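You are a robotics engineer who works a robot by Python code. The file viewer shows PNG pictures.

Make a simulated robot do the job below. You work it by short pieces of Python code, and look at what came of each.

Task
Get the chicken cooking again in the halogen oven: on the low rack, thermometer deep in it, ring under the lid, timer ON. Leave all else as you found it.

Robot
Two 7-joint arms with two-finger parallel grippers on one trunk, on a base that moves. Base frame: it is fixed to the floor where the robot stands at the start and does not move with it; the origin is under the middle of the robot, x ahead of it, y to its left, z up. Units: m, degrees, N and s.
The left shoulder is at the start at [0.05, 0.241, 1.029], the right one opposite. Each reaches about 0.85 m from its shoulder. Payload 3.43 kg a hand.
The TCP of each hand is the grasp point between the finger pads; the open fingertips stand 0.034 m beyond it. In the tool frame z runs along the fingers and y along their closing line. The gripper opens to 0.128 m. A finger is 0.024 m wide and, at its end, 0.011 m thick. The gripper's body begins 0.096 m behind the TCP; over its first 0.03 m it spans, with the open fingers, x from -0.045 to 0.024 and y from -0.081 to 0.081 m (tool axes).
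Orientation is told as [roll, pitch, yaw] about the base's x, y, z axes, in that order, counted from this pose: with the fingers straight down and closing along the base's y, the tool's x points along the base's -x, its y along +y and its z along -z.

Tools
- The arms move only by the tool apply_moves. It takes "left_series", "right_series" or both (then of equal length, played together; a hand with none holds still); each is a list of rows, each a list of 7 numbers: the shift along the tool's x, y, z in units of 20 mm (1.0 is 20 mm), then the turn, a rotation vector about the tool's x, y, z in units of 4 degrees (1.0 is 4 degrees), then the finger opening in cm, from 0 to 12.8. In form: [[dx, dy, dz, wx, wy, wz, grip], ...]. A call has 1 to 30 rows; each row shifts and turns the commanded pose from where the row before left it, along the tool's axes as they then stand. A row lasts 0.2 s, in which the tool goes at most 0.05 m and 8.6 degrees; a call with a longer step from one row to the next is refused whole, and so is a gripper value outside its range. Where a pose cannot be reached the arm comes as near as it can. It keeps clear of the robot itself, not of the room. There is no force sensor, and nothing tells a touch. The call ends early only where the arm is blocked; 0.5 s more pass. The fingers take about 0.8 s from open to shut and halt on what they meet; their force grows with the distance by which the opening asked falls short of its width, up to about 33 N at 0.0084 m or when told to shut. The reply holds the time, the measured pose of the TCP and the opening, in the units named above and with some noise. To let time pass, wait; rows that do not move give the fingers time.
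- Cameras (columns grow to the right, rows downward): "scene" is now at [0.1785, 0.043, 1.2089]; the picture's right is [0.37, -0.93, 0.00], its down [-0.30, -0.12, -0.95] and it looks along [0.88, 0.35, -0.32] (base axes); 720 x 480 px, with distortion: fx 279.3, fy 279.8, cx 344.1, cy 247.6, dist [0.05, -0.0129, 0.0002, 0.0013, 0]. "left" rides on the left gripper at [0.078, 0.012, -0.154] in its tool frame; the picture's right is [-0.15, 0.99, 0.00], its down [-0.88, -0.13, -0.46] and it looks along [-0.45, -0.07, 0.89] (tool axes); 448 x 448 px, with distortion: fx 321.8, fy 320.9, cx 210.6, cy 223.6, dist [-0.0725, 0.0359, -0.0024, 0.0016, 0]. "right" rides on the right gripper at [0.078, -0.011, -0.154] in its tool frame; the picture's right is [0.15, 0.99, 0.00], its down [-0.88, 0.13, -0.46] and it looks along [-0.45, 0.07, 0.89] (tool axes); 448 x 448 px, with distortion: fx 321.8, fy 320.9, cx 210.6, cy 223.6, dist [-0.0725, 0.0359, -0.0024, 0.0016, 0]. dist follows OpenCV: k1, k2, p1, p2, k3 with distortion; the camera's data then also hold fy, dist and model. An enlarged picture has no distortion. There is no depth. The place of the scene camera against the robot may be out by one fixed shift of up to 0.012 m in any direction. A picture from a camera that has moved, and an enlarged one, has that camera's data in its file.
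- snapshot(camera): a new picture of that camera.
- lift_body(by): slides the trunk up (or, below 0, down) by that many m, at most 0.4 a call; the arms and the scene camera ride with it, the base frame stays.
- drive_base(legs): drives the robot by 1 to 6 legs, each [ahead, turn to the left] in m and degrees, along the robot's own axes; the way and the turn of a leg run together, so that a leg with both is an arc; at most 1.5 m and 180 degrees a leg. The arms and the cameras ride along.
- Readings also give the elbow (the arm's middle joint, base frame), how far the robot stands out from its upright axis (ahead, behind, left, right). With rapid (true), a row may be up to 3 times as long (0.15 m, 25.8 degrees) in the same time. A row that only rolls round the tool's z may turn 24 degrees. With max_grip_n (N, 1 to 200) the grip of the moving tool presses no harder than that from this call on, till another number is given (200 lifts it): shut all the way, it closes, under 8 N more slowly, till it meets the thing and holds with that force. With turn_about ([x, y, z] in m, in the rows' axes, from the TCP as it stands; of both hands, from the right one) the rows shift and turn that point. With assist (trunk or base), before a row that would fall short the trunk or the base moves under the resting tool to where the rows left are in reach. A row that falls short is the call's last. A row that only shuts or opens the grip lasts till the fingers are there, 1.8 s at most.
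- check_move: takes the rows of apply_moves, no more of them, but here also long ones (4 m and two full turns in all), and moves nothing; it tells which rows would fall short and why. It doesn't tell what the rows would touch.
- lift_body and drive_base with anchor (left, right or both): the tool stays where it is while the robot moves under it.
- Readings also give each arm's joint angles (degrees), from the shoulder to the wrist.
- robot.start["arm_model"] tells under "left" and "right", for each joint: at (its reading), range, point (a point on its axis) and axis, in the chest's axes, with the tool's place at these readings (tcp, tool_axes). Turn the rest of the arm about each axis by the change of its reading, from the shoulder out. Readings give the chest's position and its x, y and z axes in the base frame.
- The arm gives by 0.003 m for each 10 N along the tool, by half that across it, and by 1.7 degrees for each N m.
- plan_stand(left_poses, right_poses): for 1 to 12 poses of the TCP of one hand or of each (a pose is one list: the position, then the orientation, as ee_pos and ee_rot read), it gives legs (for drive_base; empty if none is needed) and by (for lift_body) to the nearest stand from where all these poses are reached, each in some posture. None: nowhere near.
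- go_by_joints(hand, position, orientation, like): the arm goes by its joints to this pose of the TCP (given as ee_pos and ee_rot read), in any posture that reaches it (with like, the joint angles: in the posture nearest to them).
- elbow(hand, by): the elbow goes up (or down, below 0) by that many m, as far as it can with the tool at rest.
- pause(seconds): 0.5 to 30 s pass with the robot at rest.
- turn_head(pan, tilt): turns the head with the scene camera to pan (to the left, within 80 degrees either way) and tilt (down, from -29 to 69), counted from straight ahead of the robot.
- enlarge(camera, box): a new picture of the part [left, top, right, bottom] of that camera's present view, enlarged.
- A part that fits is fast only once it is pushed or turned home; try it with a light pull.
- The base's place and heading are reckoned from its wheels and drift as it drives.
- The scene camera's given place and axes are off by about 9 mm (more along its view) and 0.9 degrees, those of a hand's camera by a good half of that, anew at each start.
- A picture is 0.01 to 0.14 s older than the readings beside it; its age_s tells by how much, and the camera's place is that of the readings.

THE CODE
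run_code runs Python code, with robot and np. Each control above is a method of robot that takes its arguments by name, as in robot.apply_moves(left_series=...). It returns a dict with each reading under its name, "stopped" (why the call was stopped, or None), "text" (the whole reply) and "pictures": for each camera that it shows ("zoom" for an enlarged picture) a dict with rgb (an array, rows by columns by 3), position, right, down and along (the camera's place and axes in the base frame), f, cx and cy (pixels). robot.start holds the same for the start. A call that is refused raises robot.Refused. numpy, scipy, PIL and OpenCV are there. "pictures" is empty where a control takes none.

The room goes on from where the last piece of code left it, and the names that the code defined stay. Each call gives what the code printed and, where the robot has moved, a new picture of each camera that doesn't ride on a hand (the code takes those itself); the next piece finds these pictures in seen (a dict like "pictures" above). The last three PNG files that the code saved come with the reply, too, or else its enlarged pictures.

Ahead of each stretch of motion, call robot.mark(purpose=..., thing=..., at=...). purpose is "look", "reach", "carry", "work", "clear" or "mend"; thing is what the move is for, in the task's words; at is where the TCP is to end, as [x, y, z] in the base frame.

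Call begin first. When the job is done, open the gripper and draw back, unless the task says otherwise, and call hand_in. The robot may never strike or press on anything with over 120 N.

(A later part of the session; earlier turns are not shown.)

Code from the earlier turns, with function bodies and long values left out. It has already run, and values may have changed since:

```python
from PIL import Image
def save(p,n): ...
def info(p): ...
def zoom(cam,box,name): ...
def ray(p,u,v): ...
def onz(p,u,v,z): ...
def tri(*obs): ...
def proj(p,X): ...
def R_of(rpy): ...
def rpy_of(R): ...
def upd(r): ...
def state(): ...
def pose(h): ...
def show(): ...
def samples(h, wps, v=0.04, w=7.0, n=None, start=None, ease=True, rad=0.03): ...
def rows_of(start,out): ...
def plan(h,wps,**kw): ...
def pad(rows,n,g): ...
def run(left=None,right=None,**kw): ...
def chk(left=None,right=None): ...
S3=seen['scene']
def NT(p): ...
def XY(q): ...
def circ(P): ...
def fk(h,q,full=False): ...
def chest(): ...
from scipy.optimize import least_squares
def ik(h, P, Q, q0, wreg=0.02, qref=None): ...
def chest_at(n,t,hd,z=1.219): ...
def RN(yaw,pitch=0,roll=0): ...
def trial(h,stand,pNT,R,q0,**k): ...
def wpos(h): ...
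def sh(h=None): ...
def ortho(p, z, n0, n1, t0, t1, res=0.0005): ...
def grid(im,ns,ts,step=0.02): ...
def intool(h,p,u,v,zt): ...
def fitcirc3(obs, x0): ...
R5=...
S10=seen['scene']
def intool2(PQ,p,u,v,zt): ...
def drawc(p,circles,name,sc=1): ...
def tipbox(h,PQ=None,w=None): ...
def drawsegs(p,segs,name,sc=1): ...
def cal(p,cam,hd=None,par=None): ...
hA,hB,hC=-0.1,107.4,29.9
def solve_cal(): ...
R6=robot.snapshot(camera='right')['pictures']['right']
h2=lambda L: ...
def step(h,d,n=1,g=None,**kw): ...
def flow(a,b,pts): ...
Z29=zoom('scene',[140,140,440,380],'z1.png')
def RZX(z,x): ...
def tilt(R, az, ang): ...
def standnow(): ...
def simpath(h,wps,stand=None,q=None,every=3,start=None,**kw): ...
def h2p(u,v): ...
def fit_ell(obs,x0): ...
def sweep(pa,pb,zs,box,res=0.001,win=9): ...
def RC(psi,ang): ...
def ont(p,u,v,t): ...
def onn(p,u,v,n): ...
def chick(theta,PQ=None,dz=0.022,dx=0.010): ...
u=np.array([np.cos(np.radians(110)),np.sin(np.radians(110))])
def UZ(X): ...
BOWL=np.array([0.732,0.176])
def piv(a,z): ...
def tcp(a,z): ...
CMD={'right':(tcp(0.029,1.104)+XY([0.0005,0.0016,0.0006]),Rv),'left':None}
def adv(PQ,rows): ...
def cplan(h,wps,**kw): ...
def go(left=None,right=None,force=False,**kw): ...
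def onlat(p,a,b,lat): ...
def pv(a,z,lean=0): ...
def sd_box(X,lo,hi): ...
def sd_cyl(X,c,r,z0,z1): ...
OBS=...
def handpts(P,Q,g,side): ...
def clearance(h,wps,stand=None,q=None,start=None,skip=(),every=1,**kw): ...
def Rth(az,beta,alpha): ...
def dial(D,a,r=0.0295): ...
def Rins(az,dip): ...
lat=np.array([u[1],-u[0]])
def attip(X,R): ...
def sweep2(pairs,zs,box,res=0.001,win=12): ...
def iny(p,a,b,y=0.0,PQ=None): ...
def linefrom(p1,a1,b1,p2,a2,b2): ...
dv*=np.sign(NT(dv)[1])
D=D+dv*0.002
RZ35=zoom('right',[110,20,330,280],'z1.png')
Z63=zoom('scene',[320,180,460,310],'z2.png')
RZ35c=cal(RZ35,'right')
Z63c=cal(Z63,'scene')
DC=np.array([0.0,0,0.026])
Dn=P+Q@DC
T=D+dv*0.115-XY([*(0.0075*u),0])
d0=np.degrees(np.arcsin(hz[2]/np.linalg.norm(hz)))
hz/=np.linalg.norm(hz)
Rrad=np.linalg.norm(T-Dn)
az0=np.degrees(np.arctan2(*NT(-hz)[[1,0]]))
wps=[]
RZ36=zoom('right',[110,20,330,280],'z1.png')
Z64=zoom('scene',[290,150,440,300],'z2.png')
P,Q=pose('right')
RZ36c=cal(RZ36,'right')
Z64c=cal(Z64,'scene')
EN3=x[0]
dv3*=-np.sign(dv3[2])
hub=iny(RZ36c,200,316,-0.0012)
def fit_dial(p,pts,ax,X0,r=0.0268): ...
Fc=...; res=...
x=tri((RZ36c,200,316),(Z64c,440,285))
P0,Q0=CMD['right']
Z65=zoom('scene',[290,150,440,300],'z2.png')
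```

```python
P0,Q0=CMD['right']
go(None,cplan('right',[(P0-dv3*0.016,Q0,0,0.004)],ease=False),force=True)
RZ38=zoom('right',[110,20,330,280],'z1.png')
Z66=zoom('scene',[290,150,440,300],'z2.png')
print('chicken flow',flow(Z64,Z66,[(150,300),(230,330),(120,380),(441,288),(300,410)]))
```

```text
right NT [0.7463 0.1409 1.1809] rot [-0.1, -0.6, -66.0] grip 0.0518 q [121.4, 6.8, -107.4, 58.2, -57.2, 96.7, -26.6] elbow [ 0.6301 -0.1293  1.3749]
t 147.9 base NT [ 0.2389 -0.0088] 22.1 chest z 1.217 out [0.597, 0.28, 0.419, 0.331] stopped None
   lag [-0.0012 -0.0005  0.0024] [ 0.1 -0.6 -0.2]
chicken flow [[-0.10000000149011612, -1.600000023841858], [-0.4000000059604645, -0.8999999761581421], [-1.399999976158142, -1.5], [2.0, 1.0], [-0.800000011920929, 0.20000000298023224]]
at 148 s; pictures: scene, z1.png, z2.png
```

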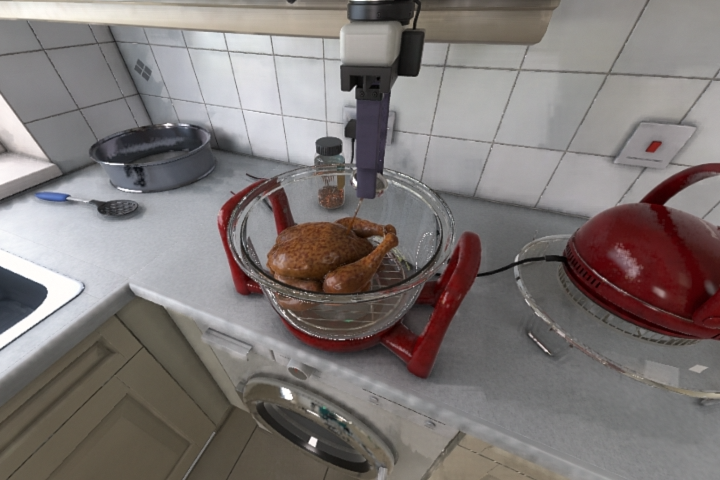

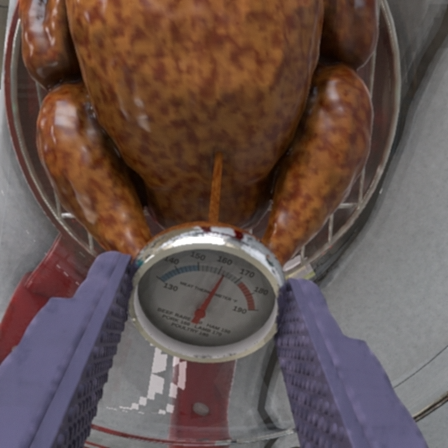

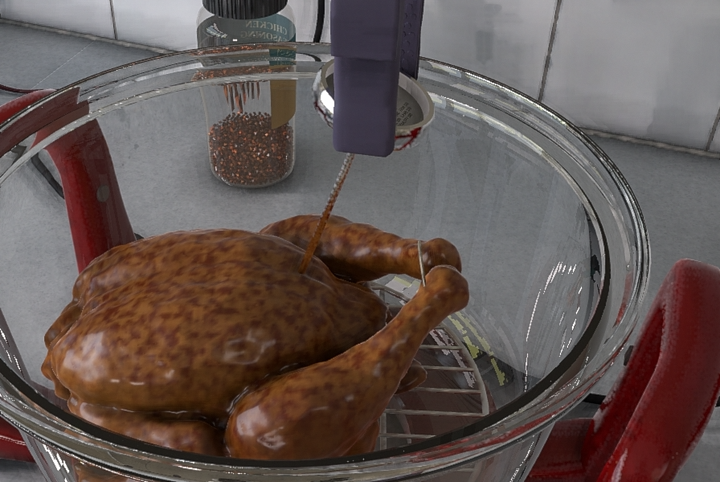

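```python
TIP=np.array([0.048,0,0.1375]);DC=np.array([0.0035,-0.0005,0.029]);SD=(TIP-DC)/np.linalg.norm(TIP-DC);bet=np.degrees(np.arcsin(SD[2]))
Ri=Rins(152,87);sd=Ri@SD;print(NT(sd))
E=XY([*(BOWL+0.06*u-0.023*lat),1.05])
P0,Q0=CMD['right']
wps=[(P0-dv3*0.018,Q0,0,0.012),(attip(E-sd*0.018,Ri),Ri,0,0.018)]
clearance('right',wps+[(attip(E+sd*0.05,Ri),Ri,0,0.02)],skip=('bowl',),every=2)
robot.mark(purpose='mend',thing='thermometer',at=attip(E-sd*0.018,Ri).tolist())
go(None,cplan('right',wps))
RZ39=zoom('right',[110,20,330,280],'z1.png');RZ39c=cal(RZ39,'right')
Z67=zoom('scene',[250,130,410,300],'z2.png');Z67c=cal(Z67,'scene')
P,Q=pose('right')
segs=[[E+sd*s for s in(0,0.02,0.04)],[E-XY([.005,0,0]),E+XY([.005,0,0])],[P+Q@TIP-XY([0,.004,0]),P+Q@TIP+XY([0,.004,0])]]
drawsegs(RZ39c,segs,'z1.png',2);drawsegs(Z67c,segs,'z2.png')
```

```text
[-0.0442  0.0283 -0.9986]
0 [0.748 0.139 1.184] q [ 122    8 -107   59  -57   97  -27] e0.000 el [ 0.63 -0.13  1.37] hand cupboard 0.028 arm cupknob 0.079
2 [0.742 0.145 1.197] q [ 123    5 -107   56  -58   99  -32] e0.000 el [ 0.62 -0.12  1.38] hand cupboard 0.035 arm cupknob 0.096
4 [0.728 0.166 1.202] q [ 123   -1 -106   53  -60  101  -43] e0.000 el [ 0.61 -0.09  1.38] hand cupboard 0.054 arm cupknob 0.125
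6 [0.715 0.187 1.206] q [ 124   -6 -106   50  -63  103  -54] e0.000 el [ 0.59 -0.07  1.38] hand cupboard 0.078 arm cupknob 0.152
8 [0.701 0.207 1.21 ] q [ 125  -12 -105   47  -66  104  -65] e0.000 el [ 0.58 -0.04  1.38] hand cupboard 0.106 arm cupknob 0.175
10 [0.69  0.224 1.206] q [ 125  -15 -105   48  -68  103  -73] e0.000 el [ 0.57 -0.03  1.38] hand cupboard 0.131 arm cupknob 0.189
12 [0.688 0.225 1.167] q [ 122  -13 -106   54  -69   98  -69] e0.000 el [ 0.58 -0.04  1.37] hand cupboard 0.139 arm cupknob 0.179
14 [0.688 0.226 1.146] q [ 121  -13 -107   57  -69   96  -66] e0.000 el [ 0.58 -0.04  1.37] hand cupboard 0.146 arm cupknob 0.175
right NT [0.6898 0.2249 1.214 ] rot [-0.1, -19.6, -10.9] grip 0.0518 q [120.4, -15.0, -94.2, 45.6, -79.4, 108.5, -72.5] elbow [ 0.5748 -0.0271  1.3647]
t 151.1 base NT [ 0.2389 -0.0088] 22.1 chest z 1.2172 out [0.549, 0.28, 0.419, 0.303] stopped None
   lag [-0.0007  0.0009  0.0004] [ 0.1 -0.3 -0.1]
at 151 s; pictures: scene, z1.png, z2.png
```

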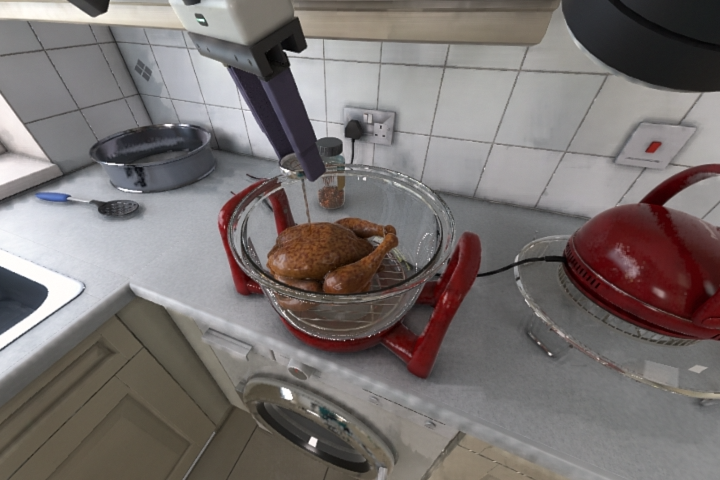

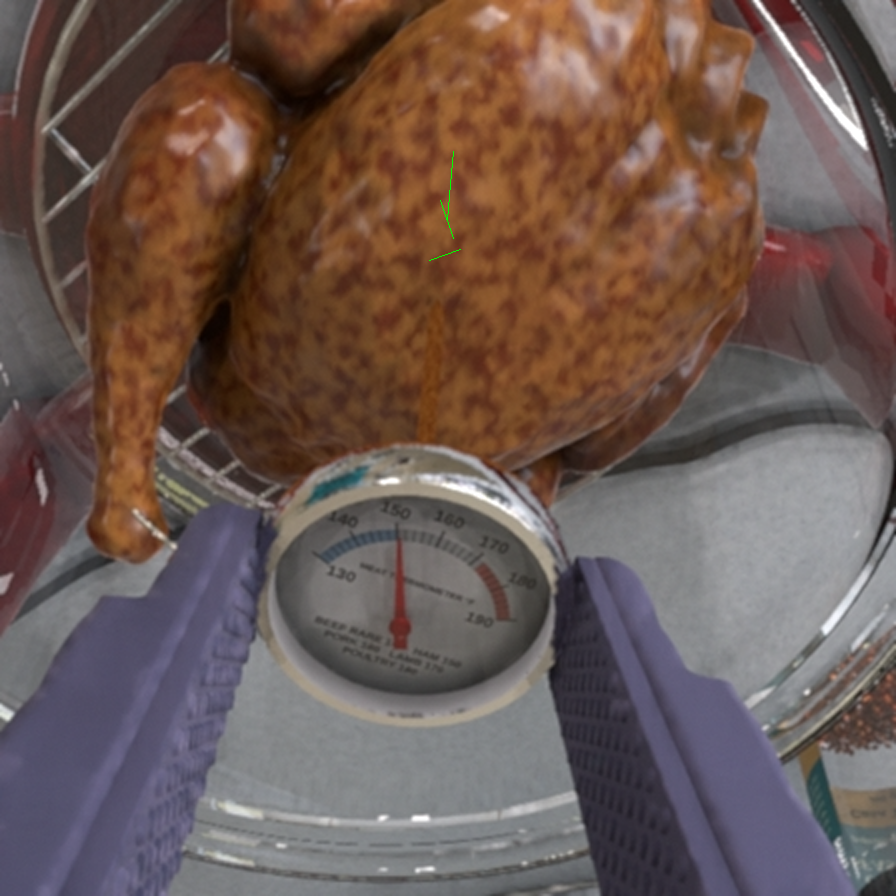

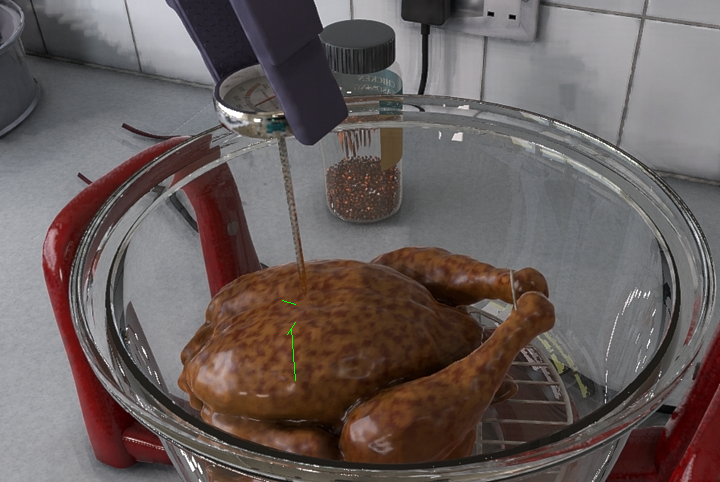

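```python
x=tri((RZ39c,218,148),(Z67c,305,300));print(Q.T@(x[0]-P),x[1],UZ(x[0]))
dv=linefrom(RZ39c,(218,152),(213,220),Z67c,(304,290),(283,140));dv*=-np.sign(dv[2]);print(NT(dv),Q.T@dv)
TIP=DC+0.117*(x[0]-P-Q@DC)@Q/np.linalg.norm(x[0]-P-Q@DC);SD=(TIP-DC)/0.117;print(TIP,SD)
bet=np.degrees(np.arcsin(SD[2]));Ri=Rins(152,88);sd=Ri@SD
E=XY([*(BOWL+0.06*u-0.024*lat),1.05])
robot.mark(purpose='work',thing='thermometer into the chicken',at=attip(E+sd*0.06,Ri).tolist())
def along(d,v=0.005):
    ok=go(None,cplan('right',[(attip(E+sd*d,Ri),Ri,0,v)],ease=False),force=True)
    lg=(CMD['right'][0]-pose('right')[0])@sd;print('cmd',d,'lag',round(lg,4),'depth',round(d-lg,4));return lg
go(None,cplan('right',[(attip(E-sd*0.005,Ri),Ri,0,0.007),(attip(E+sd*0.018,Ri),Ri,0,0.005)]))
RZ40=zoom('right',[110,20,330,280],'z1.png');Z68=zoom('scene',[250,130,410,300],'z2.png')
```

```text
[0.0386 0.     0.1449] [0.0011, 0.0011] [ 0.0512 -0.0149  1.0646]
[ 0.0222 -0.0139 -0.9997] [ 0.3107 -0.0002  0.9505]
[0.0374 0.     0.141 ] [0.2897 0.0043 0.9571]
right NT [0.6876 0.2255 1.181 ] rot [0.1, -15.0, -10.8] grip 0.0518 q [116.5, -11.3, -93.5, 51.4, -78.3, 105.0, -69.1] elbow [ 0.5963 -0.0419  1.3528]
t 153.0 base NT [ 0.2389 -0.0088] 22.1 chest z 1.2172 out [0.552, 0.28, 0.419, 0.301] stopped None
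   lag [-0.0009  0.001   0.0031] [-0.2 -0.2 -0.2]
at 153 s; pictures: scene, z1.png, z2.png
```

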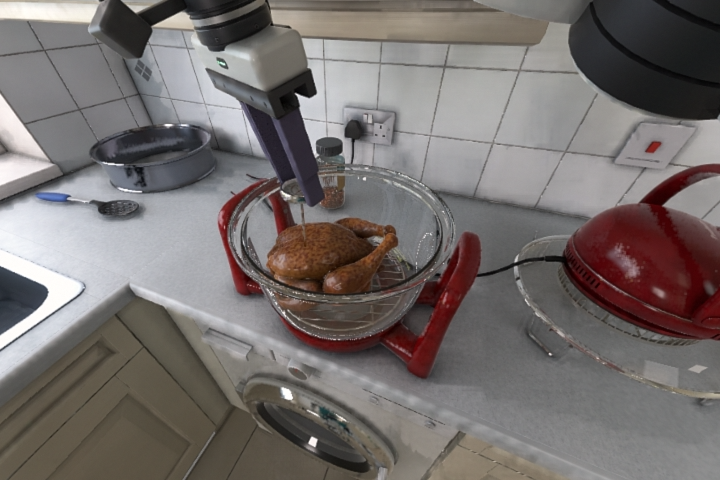

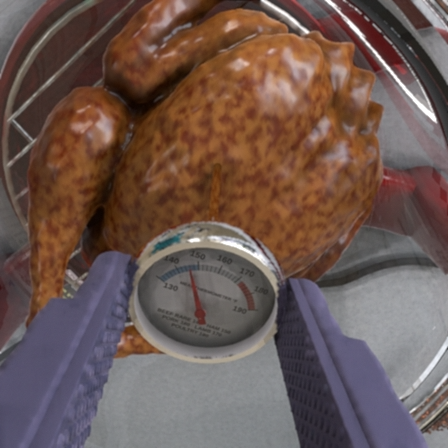

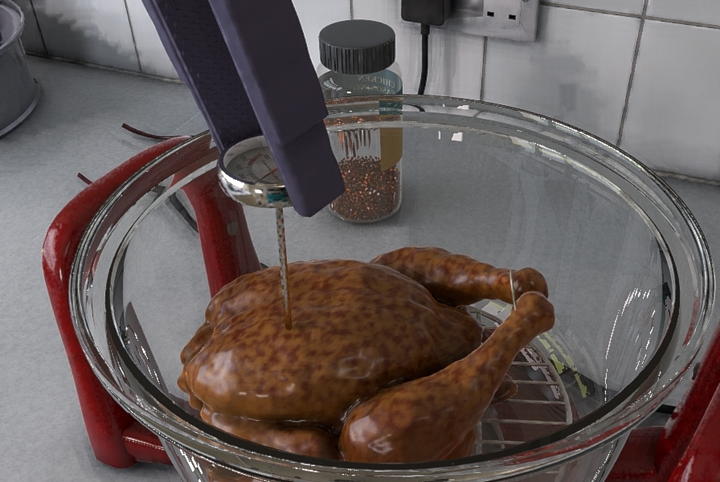

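```python
for d in (0.030,0.040,0.048,0.056,0.064,0.071):
    lg=along(d)
    if lg>0.0072: break
RZ41=zoom('right',[110,20,330,280],'z1.png');Z69=zoom('scene',[250,130,410,300],'z2.png')
```

```text
right NT [0.687  0.2252 1.1695] rot [0.1, -14.9, -10.9] grip 0.0518 q [115.5, -10.7, -93.9, 53.2, -78.7, 104.0, -67.9] elbow [ 0.5983 -0.0405  1.3473]
t 154.0 base NT [ 0.2389 -0.0088] 22.1 chest z 1.2172 out [0.552, 0.28, 0.419, 0.3] stopped None
   lag [-0.0011  0.0004  0.0036] [-0.1 -0.1 -0.1]
cmd 0.03 lag 0.0036 depth 0.0264
right NT [0.6877 0.2254 1.1603] rot [0.1, -15.0, -10.9] grip 0.0518 q [114.7, -10.4, -94.3, 54.5, -79.1, 103.1, -67.0] elbow [ 0.6009 -0.0399  1.3411]
t 155.0 base NT [ 0.2389 -0.0088] 22.1 chest z 1.2172 out [0.552, 0.28, 0.419, 0.3] stopped None
   lag [-0.0001  0.0004  0.0044] [-0.1 -0.2 -0.1]
cmd 0.04 lag 0.0044 depth 0.0356
right NT [0.6866 0.2252 1.1514] rot [0.1, -15.1, -10.9] grip 0.0518 q [114.0, -10.1, -94.7, 55.6, -79.4, 102.4, -66.2] elbow [ 0.6035 -0.0431  1.3386]
t 155.8 base NT [ 0.2389 -0.0088] 22.1 chest z 1.2172 out [0.552, 0.28, 0.419, 0.3] stopped None
   lag [-0.0009  0.0001  0.0035] [-0.1 -0.3 -0.1]
cmd 0.048 lag 0.0035 depth 0.0445
right NT [0.6862 0.2251 1.144 ] rot [0.5, -15.1, -10.9] grip 0.0518 q [113.4, -9.5, -94.9, 57.2, -79.7, 101.5, -65.2] elbow [ 0.609  -0.0448  1.3393]
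t 156.7 base NT [ 0.2389 -0.0088] 22.1 chest z 1.2172 out [0.55, 0.28, 0.419, 0.299] stopped None
   lag [-0.0011 -0.0002  0.0041] [-0.5 -0.3 -0.1]
cmd 0.056 lag 0.0041 depth 0.0519
right NT [0.6851 0.226  1.139 ] rot [0.2, -15.1, -10.9] grip 0.0518 q [112.7, -9.6, -95.3, 57.5, -80.0, 101.0, -64.9] elbow [ 0.6074 -0.0428  1.3324]
t 157.5 base NT [ 0.2389 -0.0088] 22.1 chest z 1.2172 out [0.551, 0.28, 0.419, 0.3] stopped None
   lag [-0.002   0.0005  0.0071] [-0.2 -0.3 -0.1]
cmd 0.064 lag 0.007 depth 0.057
right NT [0.6862 0.2263 1.1301] rot [0.3, -15.1, -10.9] grip 0.0518 q [112.1, -9.2, -95.6, 58.7, -80.3, 100.3, -64.1] elbow [ 0.6117 -0.0447  1.3296]
t 158.3 base NT [ 0.2389 -0.0088] 22.1 chest z 1.2172 out [0.55, 0.28, 0.419, 0.299] stopped None
   lag [-0.0007  0.0007  0.0052] [-0.3 -0.3 -0.1]
cmd 0.071 lag 0.0052 depth 0.0658
at 158 s; pictures: scene, z1.png, z2.png
```

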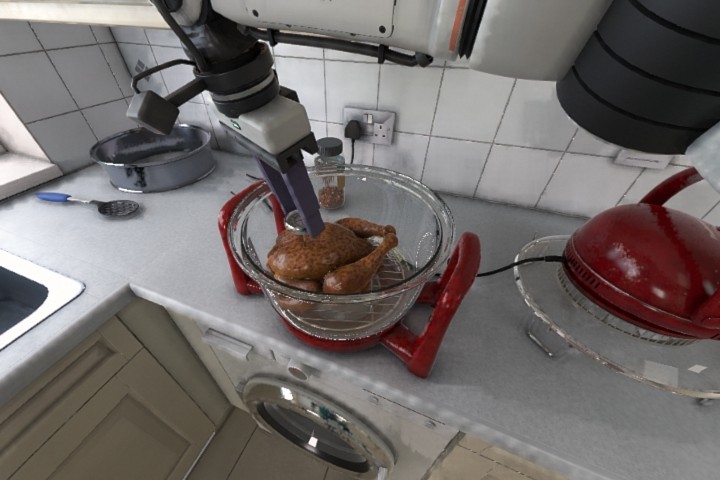

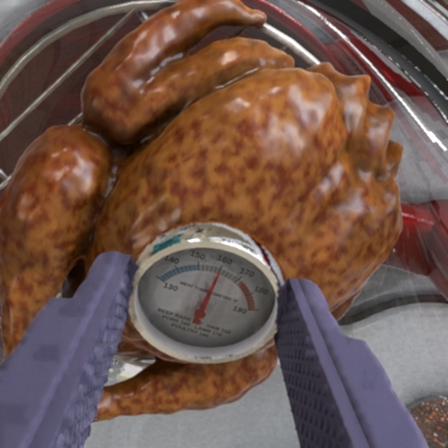

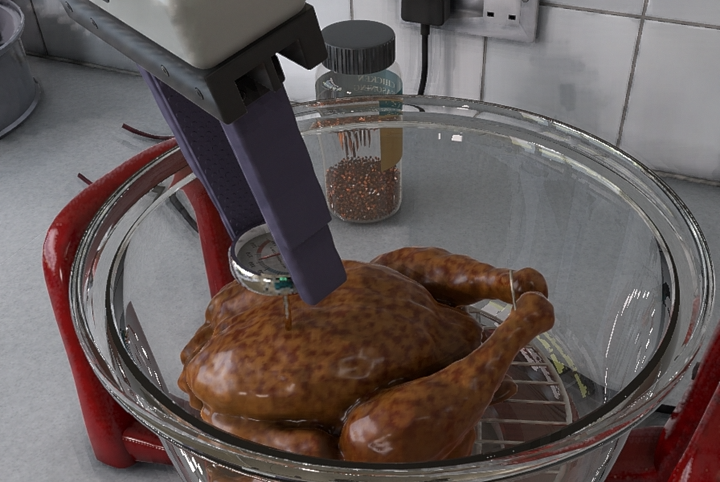

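```python
x=tri((cal(RZ40,'right'),217,163),(cal(Z68,'scene'),289,328));EN4=x[0];print(UZ(EN4),x[1])
P,Q=pose('right');print('tip',UZ(P+Q@TIP),'depth',np.linalg.norm(P+Q@TIP-EN4),'dial',UZ(P+Q@DC))
print(flow(Z67,Z69,[(250,380),(360,360),(400,300),(530,312),(400,420)]))
```

```text
[ 0.061  -0.0246  1.0511] [0.0001, 0.0001]
tip [ 0.0629 -0.0249  0.9842] depth 0.06690233483721504 dial [ 0.0595 -0.0233  1.1012]
[[-0.30000001192092896, 0.20000000298023224], [-0.20000000298023224, 0.30000001192092896], [-0.4000000059604645, 0.0], [-1.399999976158142, -0.30000001192092896], [-0.4000000059604645, 0.10000000149011612]]
at 158 s; pictures: none, as the robot has not moved
```

```python
along(0.075)
robot.mark(purpose='clear',thing='thermometer',at=attip(E-sd*0.03,Ri).tolist())
v=-SD*0.003/0.02
go(None,[[*map(float,v),0,0,0,6.4],[0,0,0,0,0,0,6.4],[0,0,0,0,0,0,6.4],[0,0,0,0,0,0,6.4]],force=True)
RZ42=zoom('right',[110,20,330,280],'z1.png');Z70=zoom('scene',[250,130,410,300],'z2.png')
```

```text
right NT [0.6844 0.2243 1.1259] rot [0.4, -15.2, -10.9] grip 0.0518 q [111.9, -9.1, -95.8, 59.3, -80.5, 99.9, -63.6] elbow [ 0.611  -0.0461  1.3268]
t 158.9 base NT [ 0.2389 -0.0088] 22.1 chest z 1.2172 out [0.55, 0.28, 0.419, 0.299] stopped None
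   lag [-0.0024 -0.0014  0.005 ] [-0.4 -0.4 -0.1]
cmd 0.075 lag 0.005 depth 0.07
right NT [0.6846 0.225  1.123 ] rot [-0.1, -14.9, -10.8] grip 0.064 q [111.6, -9.2, -95.8, 58.9, -80.3, 100.0, -63.9] elbow [ 0.6124 -0.0446  1.3305]
t 159.8 base NT [ 0.2389 -0.0088] 22.1 chest z 1.2171 out [0.551, 0.28, 0.419, 0.299] stopped None
   lag [-0.0023 -0.0006 -0.0009] [ 0.  -0.1 -0.2]
at 160 s; pictures: scene, z1.png, z2.png
```

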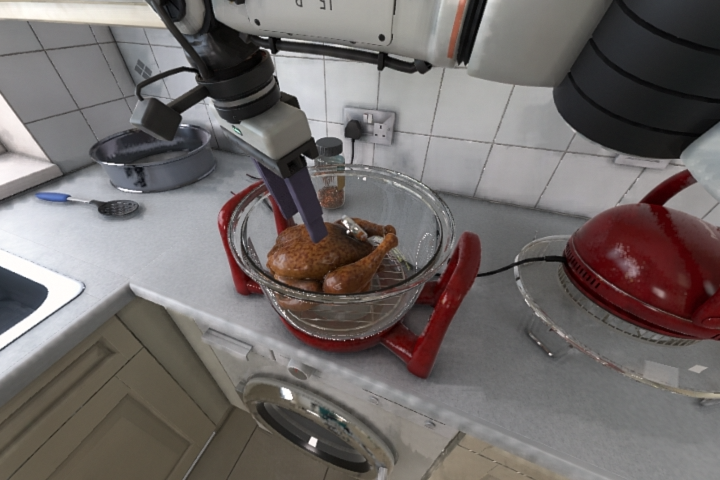

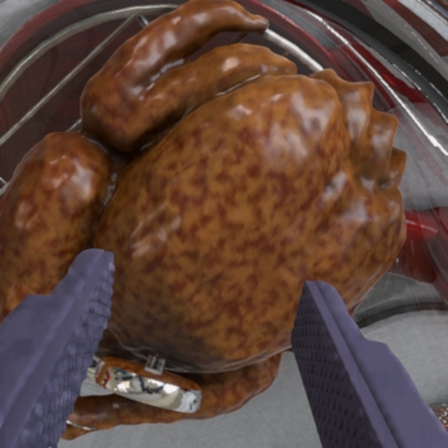

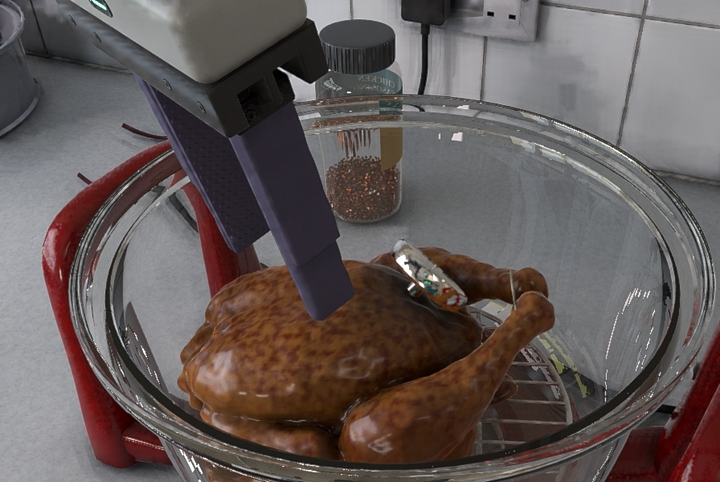

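```python
P0,Q0=CMD['right']
wps=[(P0+np.array([0,0,0.07]),Q0,7,0.03),(XY([0.68,0.05,1.20]),tilt(RN(-70),60,12),8)]
clearance('right',wps,every=2)
go(None,cplan('right',wps))
R43=robot.snapshot(camera='right')['pictures']['right']
RZ43=zoom('right',[130,0,330,200],'z1.png');Z71=zoom('scene',[280,190,420,300],'z2.png')
for nm,obs in dict(wheelR=[(cal(R5,'right'),111,133),(cal(R6,'right'),*h2p(168,265))],hubR=[(cal(R5,'right'),78,115),(cal(R6,'right'),*h2p(40,228))],wheelL=[(cal(R5,'right'),117,17),(cal(R6,'right'),*h2p(186,8))],
   door=[(cal(S10,'scene',hC),289,449),(cal(S3,'scene',hA),219,432)],drawerhandle=[(cal(S10,'scene',hC),207,378),(cal(S3,'scene',hA),178,388)]).items():
    x=tri(*obs);print(nm,NT(x[0]),x[1])
```

```text
0 [0.687 0.226 1.138] q [113  -9 -95  57 -80 101 -65] e0.000 el [ 0.61 -0.04  1.33] hand bowl -0.004 arm cupknob 0.153
2 [0.687 0.225 1.194] q [118 -12 -93  49 -78 107 -70] e0.000 el [ 0.59 -0.04  1.36] hand bowl 0.052 arm cupknob 0.165
4 [0.685 0.176 1.196] q [118   3 -90  69 -74 103 -52] e0.000 el [ 0.63 -0.11  1.36] hand bowl 0.051 arm cupknob 0.141
6 [0.683 0.126 1.197] q [118  16 -89  84 -71 100 -37] e0.000 el [ 0.65 -0.18  1.36] hand bowl 0.051 arm cupknob 0.133
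8 [0.681 0.077 1.199] q [119  29 -87  96 -69  96 -25] e0.000 el [ 0.65 -0.24  1.35] hand bowl 0.051 arm cupknob 0.133
10 [0.68 0.05 1.2 ] q [119  36 -86 102 -68  94 -19] e0.000 el [ 0.65 -0.28  1.35] hand bowl 0.051 arm cupknob 0.143
right NT [0.6788 0.0496 1.202 ] rot [9.4, 7.8, -52.1] grip 0.0791 q [121.6, 35.8, -89.3, 101.8, -66.8, 92.5, -19.4] elbow [ 0.6474 -0.2851  1.3576]
t 162.6 base NT [ 0.2389 -0.0088] 22.1 chest z 1.2171 out [0.487, 0.28, 0.419, 0.465] stopped None
   lag [-0.0012 -0.0004  0.002 ] [-0.1  0.2 -0.3]
wheelR [ 0.2417 -0.3487 -0.4182] [0.0181, 0.0181]
hubR [ 0.317  -0.0712  0.4279] [0.0107, 0.0107]
wheelL [ 0.2195  0.1933 -0.1032] [0.0105, 0.0105]
door [0.4873 0.1635 0.8161] [0.0404, 0.0404]
drawerhandle [0.5984 0.3551 0.7532] [0.0028, 0.0028]
at 163 s; pictures: scene, z1.png, z2.png
```

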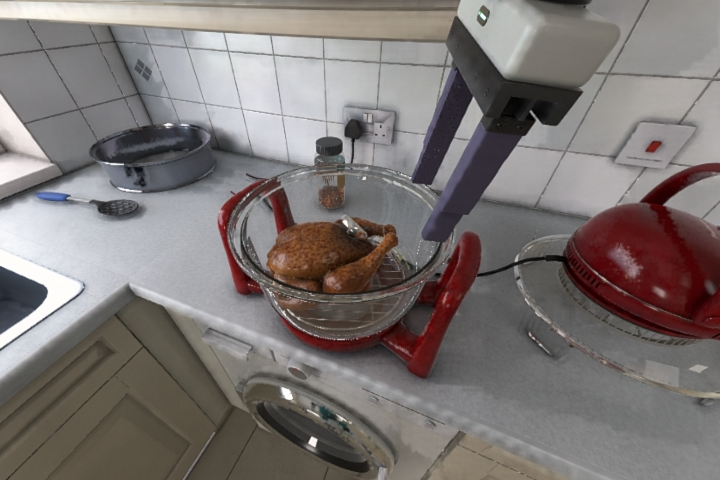

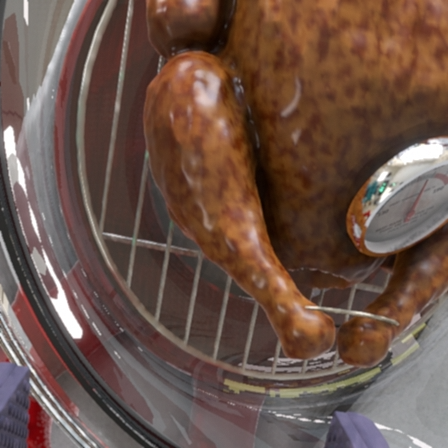

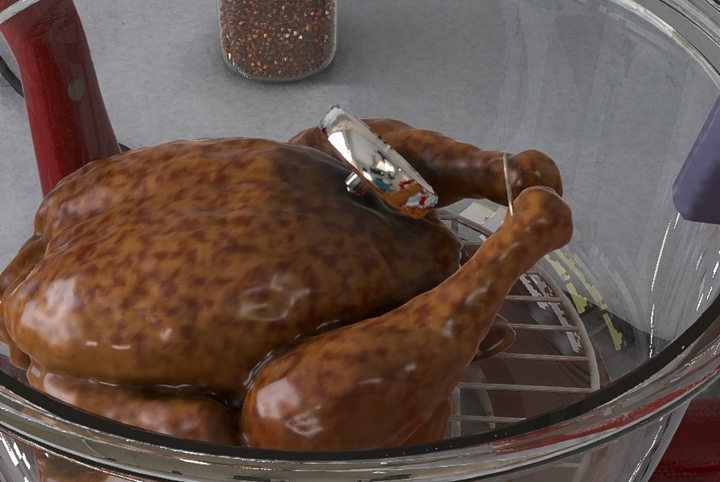

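```python
robot.mark(purpose='reach',thing='extender ring',at=XY([0.90,0.85,0.96]).tolist())
upd(robot.drive_base(legs=[[-0.133,38],[0.385,36]]));CMD['right']=None;sh()
upd(robot.turn_head(pan=-55,tilt=28))
```

```text
left NT [-0.1239  0.3658  0.5326] rot [9.1, -13.4, 102.3] grip 0.1281 q [-42.5, 11.4, 0.6, 88.8, -0.1, -32.1, -0.3] elbow [-0.0643  0.1089  0.9803]
right NT [0.295  0.7139 1.2014] rot [9.2, 7.5, 21.2] grip 0.0791 q [121.5, 35.7, -89.2, 101.5, -66.7, 92.7, -19.6] elbow [0.6025 0.5846 1.3548]
t 167.1 base NT [0.2246 0.2747] 95.1 chest z 1.217 out [0.487, 0.28, 0.419, 0.464] stopped None
at 169 s; pictures: scene
```

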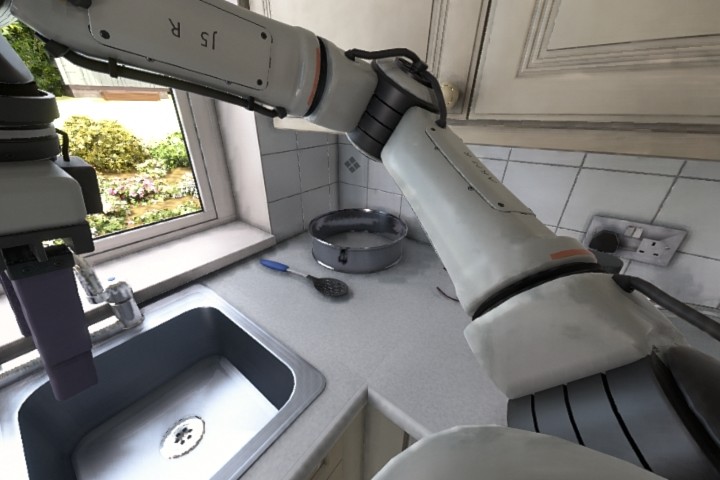

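```python
S16=seen['scene'];S16c=cal(S16,'scene')
Z72=zoom('scene',[298,195,418,305],'z1.png');Z72c=cal(Z72,'scene')
Z73=zoom('scene',[298,205,358,265],'z2.png');Z73c=cal(Z73,'scene')
print('corner',NT(onz(S16c,367,388,0.903)),'spatula',NT(onz(S16c,332,287,0.915)),NT(onz(S16c,348,291,0.915)))
print('cupboard',onn(S16c,600,143,0.895),onn(S16c,280,128,0.895))
```

```text
corner [0.5969 0.5956 0.903 ] spatula [0.7736 0.8405 0.915 ] [0.7875 0.7951 0.915 ]
cupboard [0.895  0.4093 1.3045] [0.895  1.1463 1.2911]
at 169 s; pictures: z1.png, z2.png
```

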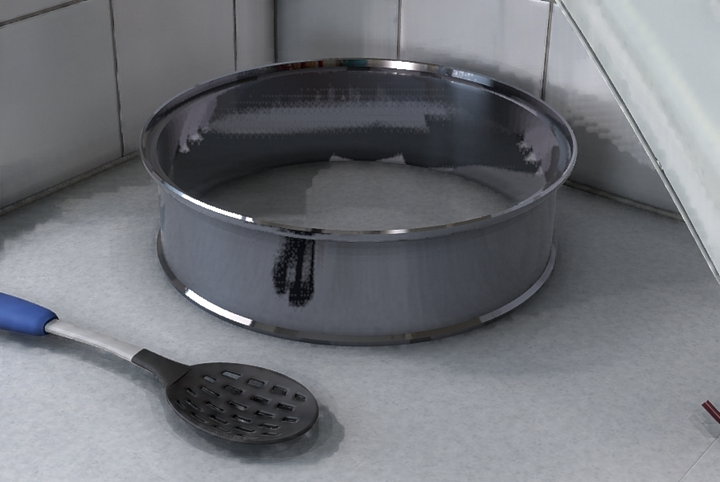

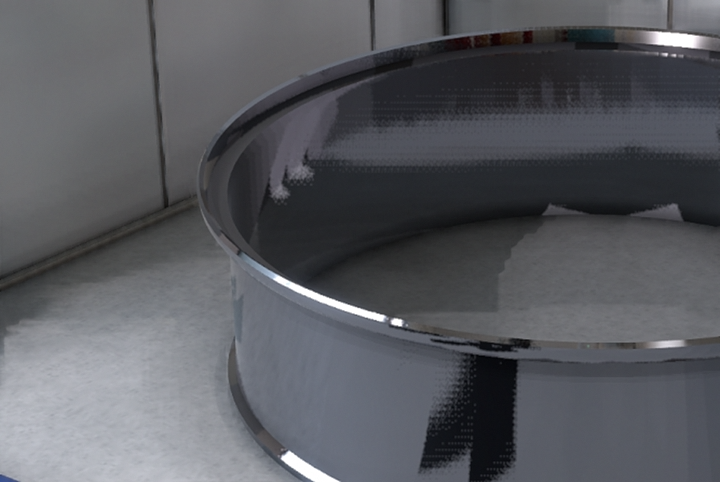

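```python
bot=[(157,250),(170,282),(200,308),(250,331),(310,344),(370,347),(440,339),(500,320),(540,293),(558,258)]
top=[(140,145),(155,112),(200,84),(270,64),(350,58),(440,66),(520,91),(565,122),(577,150)]
topn=[(160,181),(200,206),(270,228),(350,235),(430,231),(500,214),(555,186)]
B=circ([NT(onz(Z72c,a_,b_,0.902)) for a_,b_ in bot]);print('bottom',B)
for z in (0.975,0.985,0.995): print(z,circ([NT(onz(Z72c,a_,b_,z)) for a_,b_ in top+topn]))
RC0=B[0]
for uv in [(160,200),(161,228),(557,200),(554,235)]:
    o,d=ray(Z72c,*uv);o=NT(o);d=NT(d);s=np.linspace(0.6,1.3,1500);X=o+np.outer(s,d);r=np.linalg.norm(X[:,:2]-RC0,axis=1);k=r.argmin();print(uv,round(r[k],4),round(X[k,2],3))
# bowl seat
Z57c=cal(Z29,'scene',29.9)
for nm,pts in dict(outer=[(103,210),(125,270),(190,318),(300,339),(400,325),(500,283),(555,220),(571,165),(540,100),(400,51),(300,57)],inner=[(139,215),(160,265),(220,303),(310,321),(400,305),(480,268),(535,210),(545,160),(510,103),(400,72),(290,79)]).items():
    for z in (1.09,1.1,1.11): print(nm,z,circ([NT(onz(Z57c,a_,b_,z)) for a_,b_ in pts]))
```

```text
bottom (array([1.0099, 0.935 ]), np.float64(0.1592062236451052), np.float64(0.0006271653693786794))
0.975 (array([1.0423, 0.9616]), np.float64(0.17376823019330143), np.float64(0.002258982305006152))
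0.985 (array([1.0239, 0.9477]), np.float64(0.1693762223130099), np.float64(0.0022018863210394868))
0.995 (array([1.0055, 0.9338]), np.float64(0.1649842144327293), np.float64(0.0021447903370822863))
(160, 200) 0.1542 0.947
(161, 228) 0.1549 0.922
(557, 200) 0.1543 0.952
(554, 235) 0.1548 0.922
outer 1.09 (array([0.7422, 0.1848]), np.float64(0.17421841886047082), np.float64(0.002462473795618425))
outer 1.1 (array([0.7292, 0.1783]), np.float64(0.1674519310797573), np.float64(0.0023668335128195217))
outer 1.11 (array([0.7163, 0.1717]), np.float64(0.16068544329904466), np.float64(0.0022711932300209514))
inner 1.09 (array([0.7299, 0.1783]), np.float64(0.14830514451578838), np.float64(0.004008570816406709))
inner 1.1 (array([0.7174, 0.1719]), np.float64(0.14254510516548838), np.float64(0.0038528815062556787))
inner 1.11 (array([0.7049, 0.1656]), np.float64(0.13678506581519176), np.float64(0.0036971921961084786))
at 169 s; pictures: none, as the robot has not moved
```

```python
print('knob2',onn(S16c,450,95,0.84))
RING=np.array([1.009,0.935])
k2=onn(S16c,450,95,0.84)
OBS['cupknob']=lambda X:np.minimum(np.linalg.norm(X-[0.84,0.02,1.37],axis=1),np.linalg.norm(X-k2,axis=1))-0.02
def RW(az,t): return tilt(RN(az-90),az,t)
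az=41;ra=np.array([np.cos(np.radians(az)),np.sin(np.radians(az))])
def ringtcp(c,dr,z): return XY([*(c-(0.152+dr)*ra),z])
wps=[(XY([0.62,0.70,1.14]),RW(60,25),6),(ringtcp(RING,0.03,1.055),RW(az,32),6)]
w2=[(ringtcp(RING,0.012,1.01),RW(az,24),6,0.02),(ringtcp(RING,0.005,0.972),RW(az,16),6,0.02),(ringtcp(RING,0.04,1.01),RW(az,16),6,0.02),(ringtcp(RING,0.2,1.06),RW(az,16),6,0.04)]
clearance('right',wps+w2,skip=('bowl',))
chk(None,cplan('right',wps+w2))
```

```text
knob2 [0.84   0.6195 1.371 ]
0 [0.314 0.713 1.198] q [122  38 -90 104 -68  93 -19] e0.000 el [0.62 0.58 1.35] hand counter 0.372 arm cupknob 0.142
1 [0.352 0.712 1.191] q [123  44 -91 109 -70  94 -16] e0.000 el [0.64 0.56 1.34] hand counter 0.341 arm cupknob 0.120
2 [0.39  0.71  1.184] q [124  50 -92 113 -72  96 -15] e0.000 el [0.67 0.54 1.33] hand counter 0.311 arm cupknob 0.105
3 [0.428 0.708 1.176] q [125  56 -93 117 -75  97 -14] e0.000 el [0.69 0.52 1.32] hand counter 0.283 arm cupknob 0.097
4 [0.465 0.707 1.169] q [125  62 -94 120 -78  99 -14] e0.000 el [0.71 0.5  1.31] hand counter 0.257 arm cupboard 0.083
5 [0.503 0.705 1.162] q [126  68 -95 122 -82 101 -15] e0.000 el [0.73 0.48 1.29] hand counter 0.234 arm cupboard 0.069
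6 [0.541 0.703 1.155] q [126  74 -96 123 -86 102 -16] e0.000 el [0.74 0.46 1.28] hand counter 0.215 arm cupboard 0.061
7 [0.579 0.702 1.148] q [126  80 -97 124 -91 103 -18] e0.000 el [0.75 0.44 1.26] hand counter 0.202 arm cupboard 0.059
8 [0.617 0.7   1.141] q [125  85 -98 124 -96 104 -20] e0.000 el [0.76 0.41 1.24] hand cupknob 0.184 arm cupboard 0.063
9 [0.651 0.714 1.13 ] q [ 124   87  -99  121 -101  101  -24] e0.000 el [0.77 0.4  1.23] hand cupknob 0.164 arm cupboard 0.067
10 [0.685 0.73  1.118] q [ 122   89 -101  116 -105   98  -27] e0.000 el [0.77 0.4  1.23] hand cupknob 0.144 arm cupboard 0.068
11 [0.718 0.745 1.107] q [ 121   89 -102  111 -108   94  -30] e0.000 el [0.77 0.4  1.23] hand cupboard 0.122 arm cupboard 0.069
12 [0.752 0.76  1.096] q [ 119   89 -104  105 -111   90  -32] e0.000 el [0.77 0.4  1.22] hand cupboard 0.102 arm cupboard 0.069
13 [0.785 0.776 1.084] q [ 117   88 -105   98 -112   86  -34] e0.000 el [0.77 0.4  1.23] hand cupboard 0.084 arm cupboard 0.069
14 [0.819 0.791 1.073] q [ 116   86 -107   91 -113   81  -35] e0.000 el [0.76 0.41 1.23] hand cupboard 0.065 arm cupboard 0.070
15 [0.852 0.807 1.062] q [ 114   84 -108   83 -113   76  -37] e0.000 el [0.76 0.42 1.23] hand cupboard 0.057 arm cupboard 0.071
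16 [0.874 0.818 1.047] q [ 111   81 -109   75 -111   72  -39] e0.000 el [0.76 0.44 1.24] hand cupboard 0.049 arm cupboard 0.072
17 [0.879 0.822 1.029] q [ 109   78 -110   68 -106   71  -43] e0.000 el [0.75 0.45 1.24] hand cupboard 0.043 arm cupboard 0.069
18 [0.885 0.827 1.012] q [ 105   75 -110   61 -100   69  -47] e0.000 el [0.74 0.47 1.24] hand cupboard 0.038 arm cupboard 0.065
19 [0.888 0.83  0.993] q [ 102   71 -109   53  -94   69  -52] e0.000 el [0.74 0.49 1.23] hand cupboard 0.037 arm cupboard 0.064
20 [0.89  0.832 0.974] q [  97   66 -108   43  -88   70  -58] e0.000 el [0.72 0.51 1.23] hand counter 0.031 arm cupboard 0.067
21 [0.881 0.824 0.985] q [ 100   69 -108   49  -90   72  -55] e0.000 el [0.73 0.5  1.23] hand cupboard 0.035 arm cupboard 0.063
22 [0.872 0.816 0.999] q [ 103   72 -108   55  -93   75  -52] e0.000 el [0.74 0.48 1.24] hand cupboard 0.030 arm cupboard 0.059
23 [0.857 0.803 1.013] q [ 106   75 -107   63  -96   78  -48] e0.000 el [0.75 0.47 1.24] hand cupboard 0.033 arm cupboard 0.062
24 [0.83  0.779 1.024] q [ 109   81 -106   76 -100   83  -41] e0.000 el [0.76 0.44 1.23] hand cupboard 0.051 arm cupboard 0.073
25 [0.802 0.755 1.036] q [ 111   86 -105   87 -102   87  -36] e0.000 el [0.76 0.41 1.23] hand cupboard 0.066 arm cupboard 0.071
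26 [0.774 0.731 1.047] q [ 113   90 -103   97 -103   92  -30] e0.000 el [0.77 0.4  1.22] hand cupboard 0.086 arm cupboard 0.070
27 [0.753 0.713 1.056] q [ 114   92 -102  103 -102   96  -27] e0.000 el [0.77 0.38 1.22] hand cupknob 0.092 arm cupboard 0.071
28 [0.743 0.704 1.06 ] q [ 115   93 -101  106 -102   97  -25] e0.000 el [0.77 0.38 1.22] hand cupknob 0.095 arm cupboard 0.072
every row is in reach
at 169 s; pictures: scene
```

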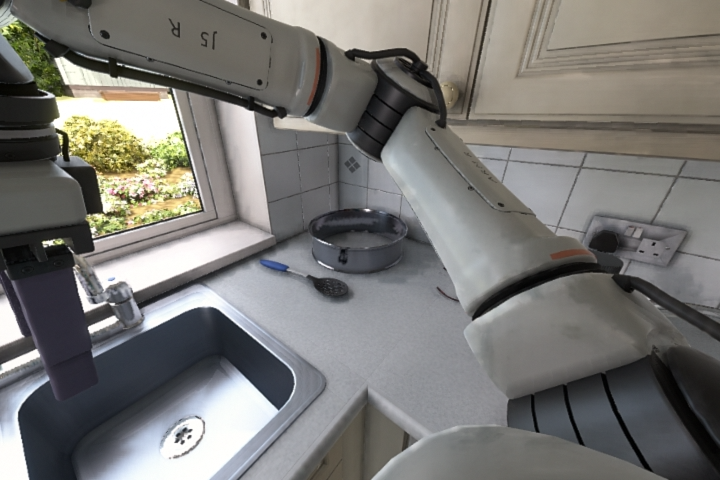

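```python
go(None,cplan('right',wps))
R44=robot.snapshot(camera='right')['pictures']['right'];R44c=cal(R44,'right')
drawc(R44c,[[*RING,0.992,0.166],[*RING,0.902,0.159]],'r.png',2)
```

```text
right NT [0.8727 0.8135 1.0539] rot [31.9, 0.1, -31.9] grip 0.0602 q [111.6, 82.3, -108.2, 77.5, -112.6, 73.0, -38.0] elbow [0.7595 0.4312 1.2312]
t 173.0 base NT [0.2247 0.2751] 95.1 chest z 1.2172 out [0.518, 0.28, 0.419, 0.744] stopped None
   lag [ 0.001  -0.0021 -0.0011] [ 0.1  0.1 -0. ]
at 173 s; pictures: scene, r.png
```

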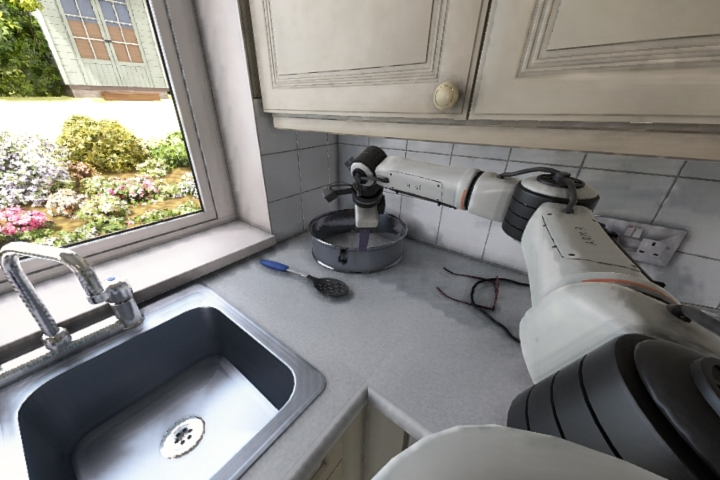

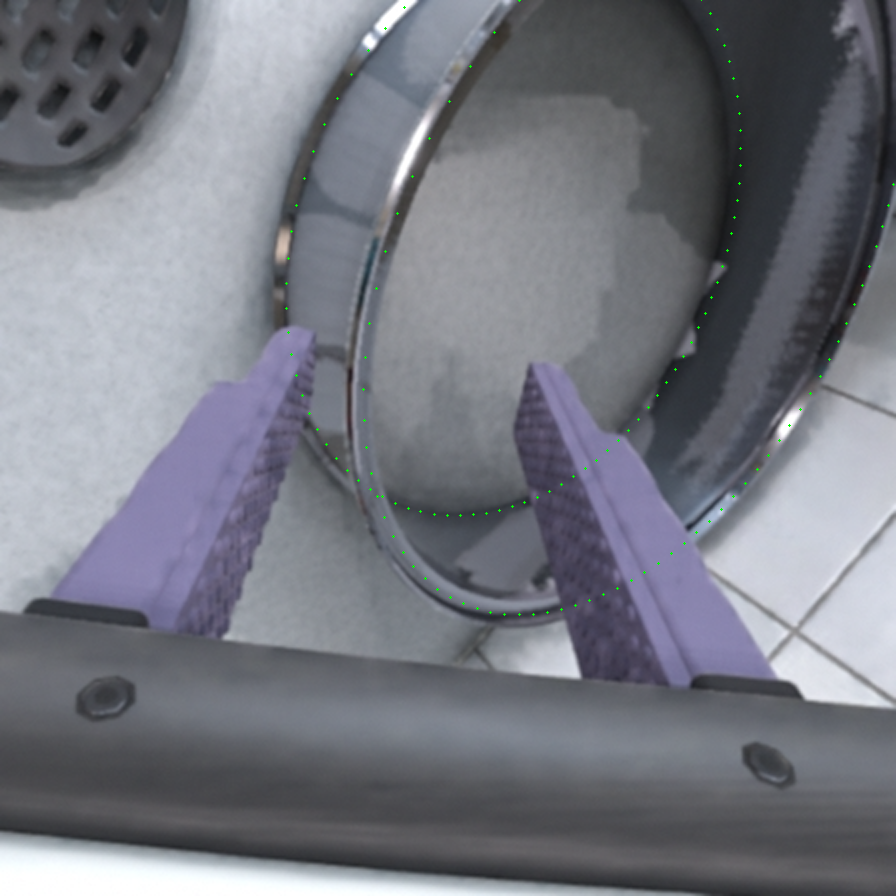

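```python
tp=h2([(503,0),(440,85),(398,165),(365,250),(347,360),(350,460),(385,555),(450,612),(520,625),(730,510),(812,410),(875,270)])
bp=h2([(400,0),(340,70),(295,150),(275,240),(275,310),(310,445)])
for z in (0.988,0.993,0.998): print(z,circ([NT(onz(R44c,a_,b_,z)) for a_,b_ in tp]))
for z in (0.902,0.908): print(z,circ([NT(onz(R44c,a_,b_,z)) for a_,b_ in bp]))
f=fitcirc3([(R44c,tp),(Z72c,top+topn)],[1.0,0.93,0.99,0.166]);print(f)
```

```text
0.988 (array([1.0181, 0.9392]), np.float64(0.17902502393660383), np.float64(0.005291933235726742))
0.993 (array([1.011 , 0.9357]), np.float64(0.17406725599478182), np.float64(0.00514538290232619))
0.998 (array([1.004 , 0.9322]), np.float64(0.1691094880529651), np.float64(0.0049988325689195034))
0.902 (array([1.005 , 0.9289]), np.float64(0.15869769260409305), np.float64(0.0017302128658971683))
0.908 (array([0.9995, 0.9263]), np.float64(0.15512543197474832), np.float64(0.0016912660406451785))
(array([0.9991, 0.9282, 1.0003, 0.1645]), np.float64(4.742409309727783))
at 173 s; pictures: none, as the robot has not moved
```

```python
RING=np.array([1.003,0.929])
wps=[(ringtcp(RING,0.012,1.012),RW(az,24),5.5,0.02),(ringtcp(RING,0.003,0.975),RW(az,14),4.0,0.016)]
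if go(None,cplan('right',wps,w=5)) and np.linalg.norm(pose('right')[0]-CMD['right'][0])<0.005:
    go(None,[[0,0,0,0,0,0,0]],force=True,max_grip_n=200)
R45=robot.snapshot(camera='right')['pictures']['right'];Image.fromarray(R45['rgb']).resize((896,896),Image.BICUBIC).save('r.png')
Z74=zoom('scene',[298,175,418,305],'z1.png')
```

```text
right NT [0.8852 0.8262 0.9734] rot [13.8, 0.3, -32.2] grip 0.0449 q [96.5, 65.9, -107.4, 41.3, -86.4, 72.3, -59.7] elbow [0.7202 0.5151 1.2302]
t 175.3 base NT [0.2247 0.2751] 95.1 chest z 1.2172 out [0.543, 0.28, 0.419, 0.755] stopped None
   lag [-0.0008 -0.0011 -0.0016] [0.2 0.2 0.3]
right NT [0.885  0.8259 0.9733] rot [12.9, 0.0, -32.1] grip 0.0149 q [96.1, 64.8, -107.2, 39.0, -85.4, 73.3, -61.2] elbow [0.7202 0.52   1.2273]
t 176.3 base NT [0.2247 0.2751] 95.1 chest z 1.2172 out [0.545, 0.28, 0.419, 0.756] stopped None
   lag [-0.001  -0.0014 -0.0017] [ 1.1 -0.   0.1]
at 176 s; pictures: scene, r.png, z1.png
```

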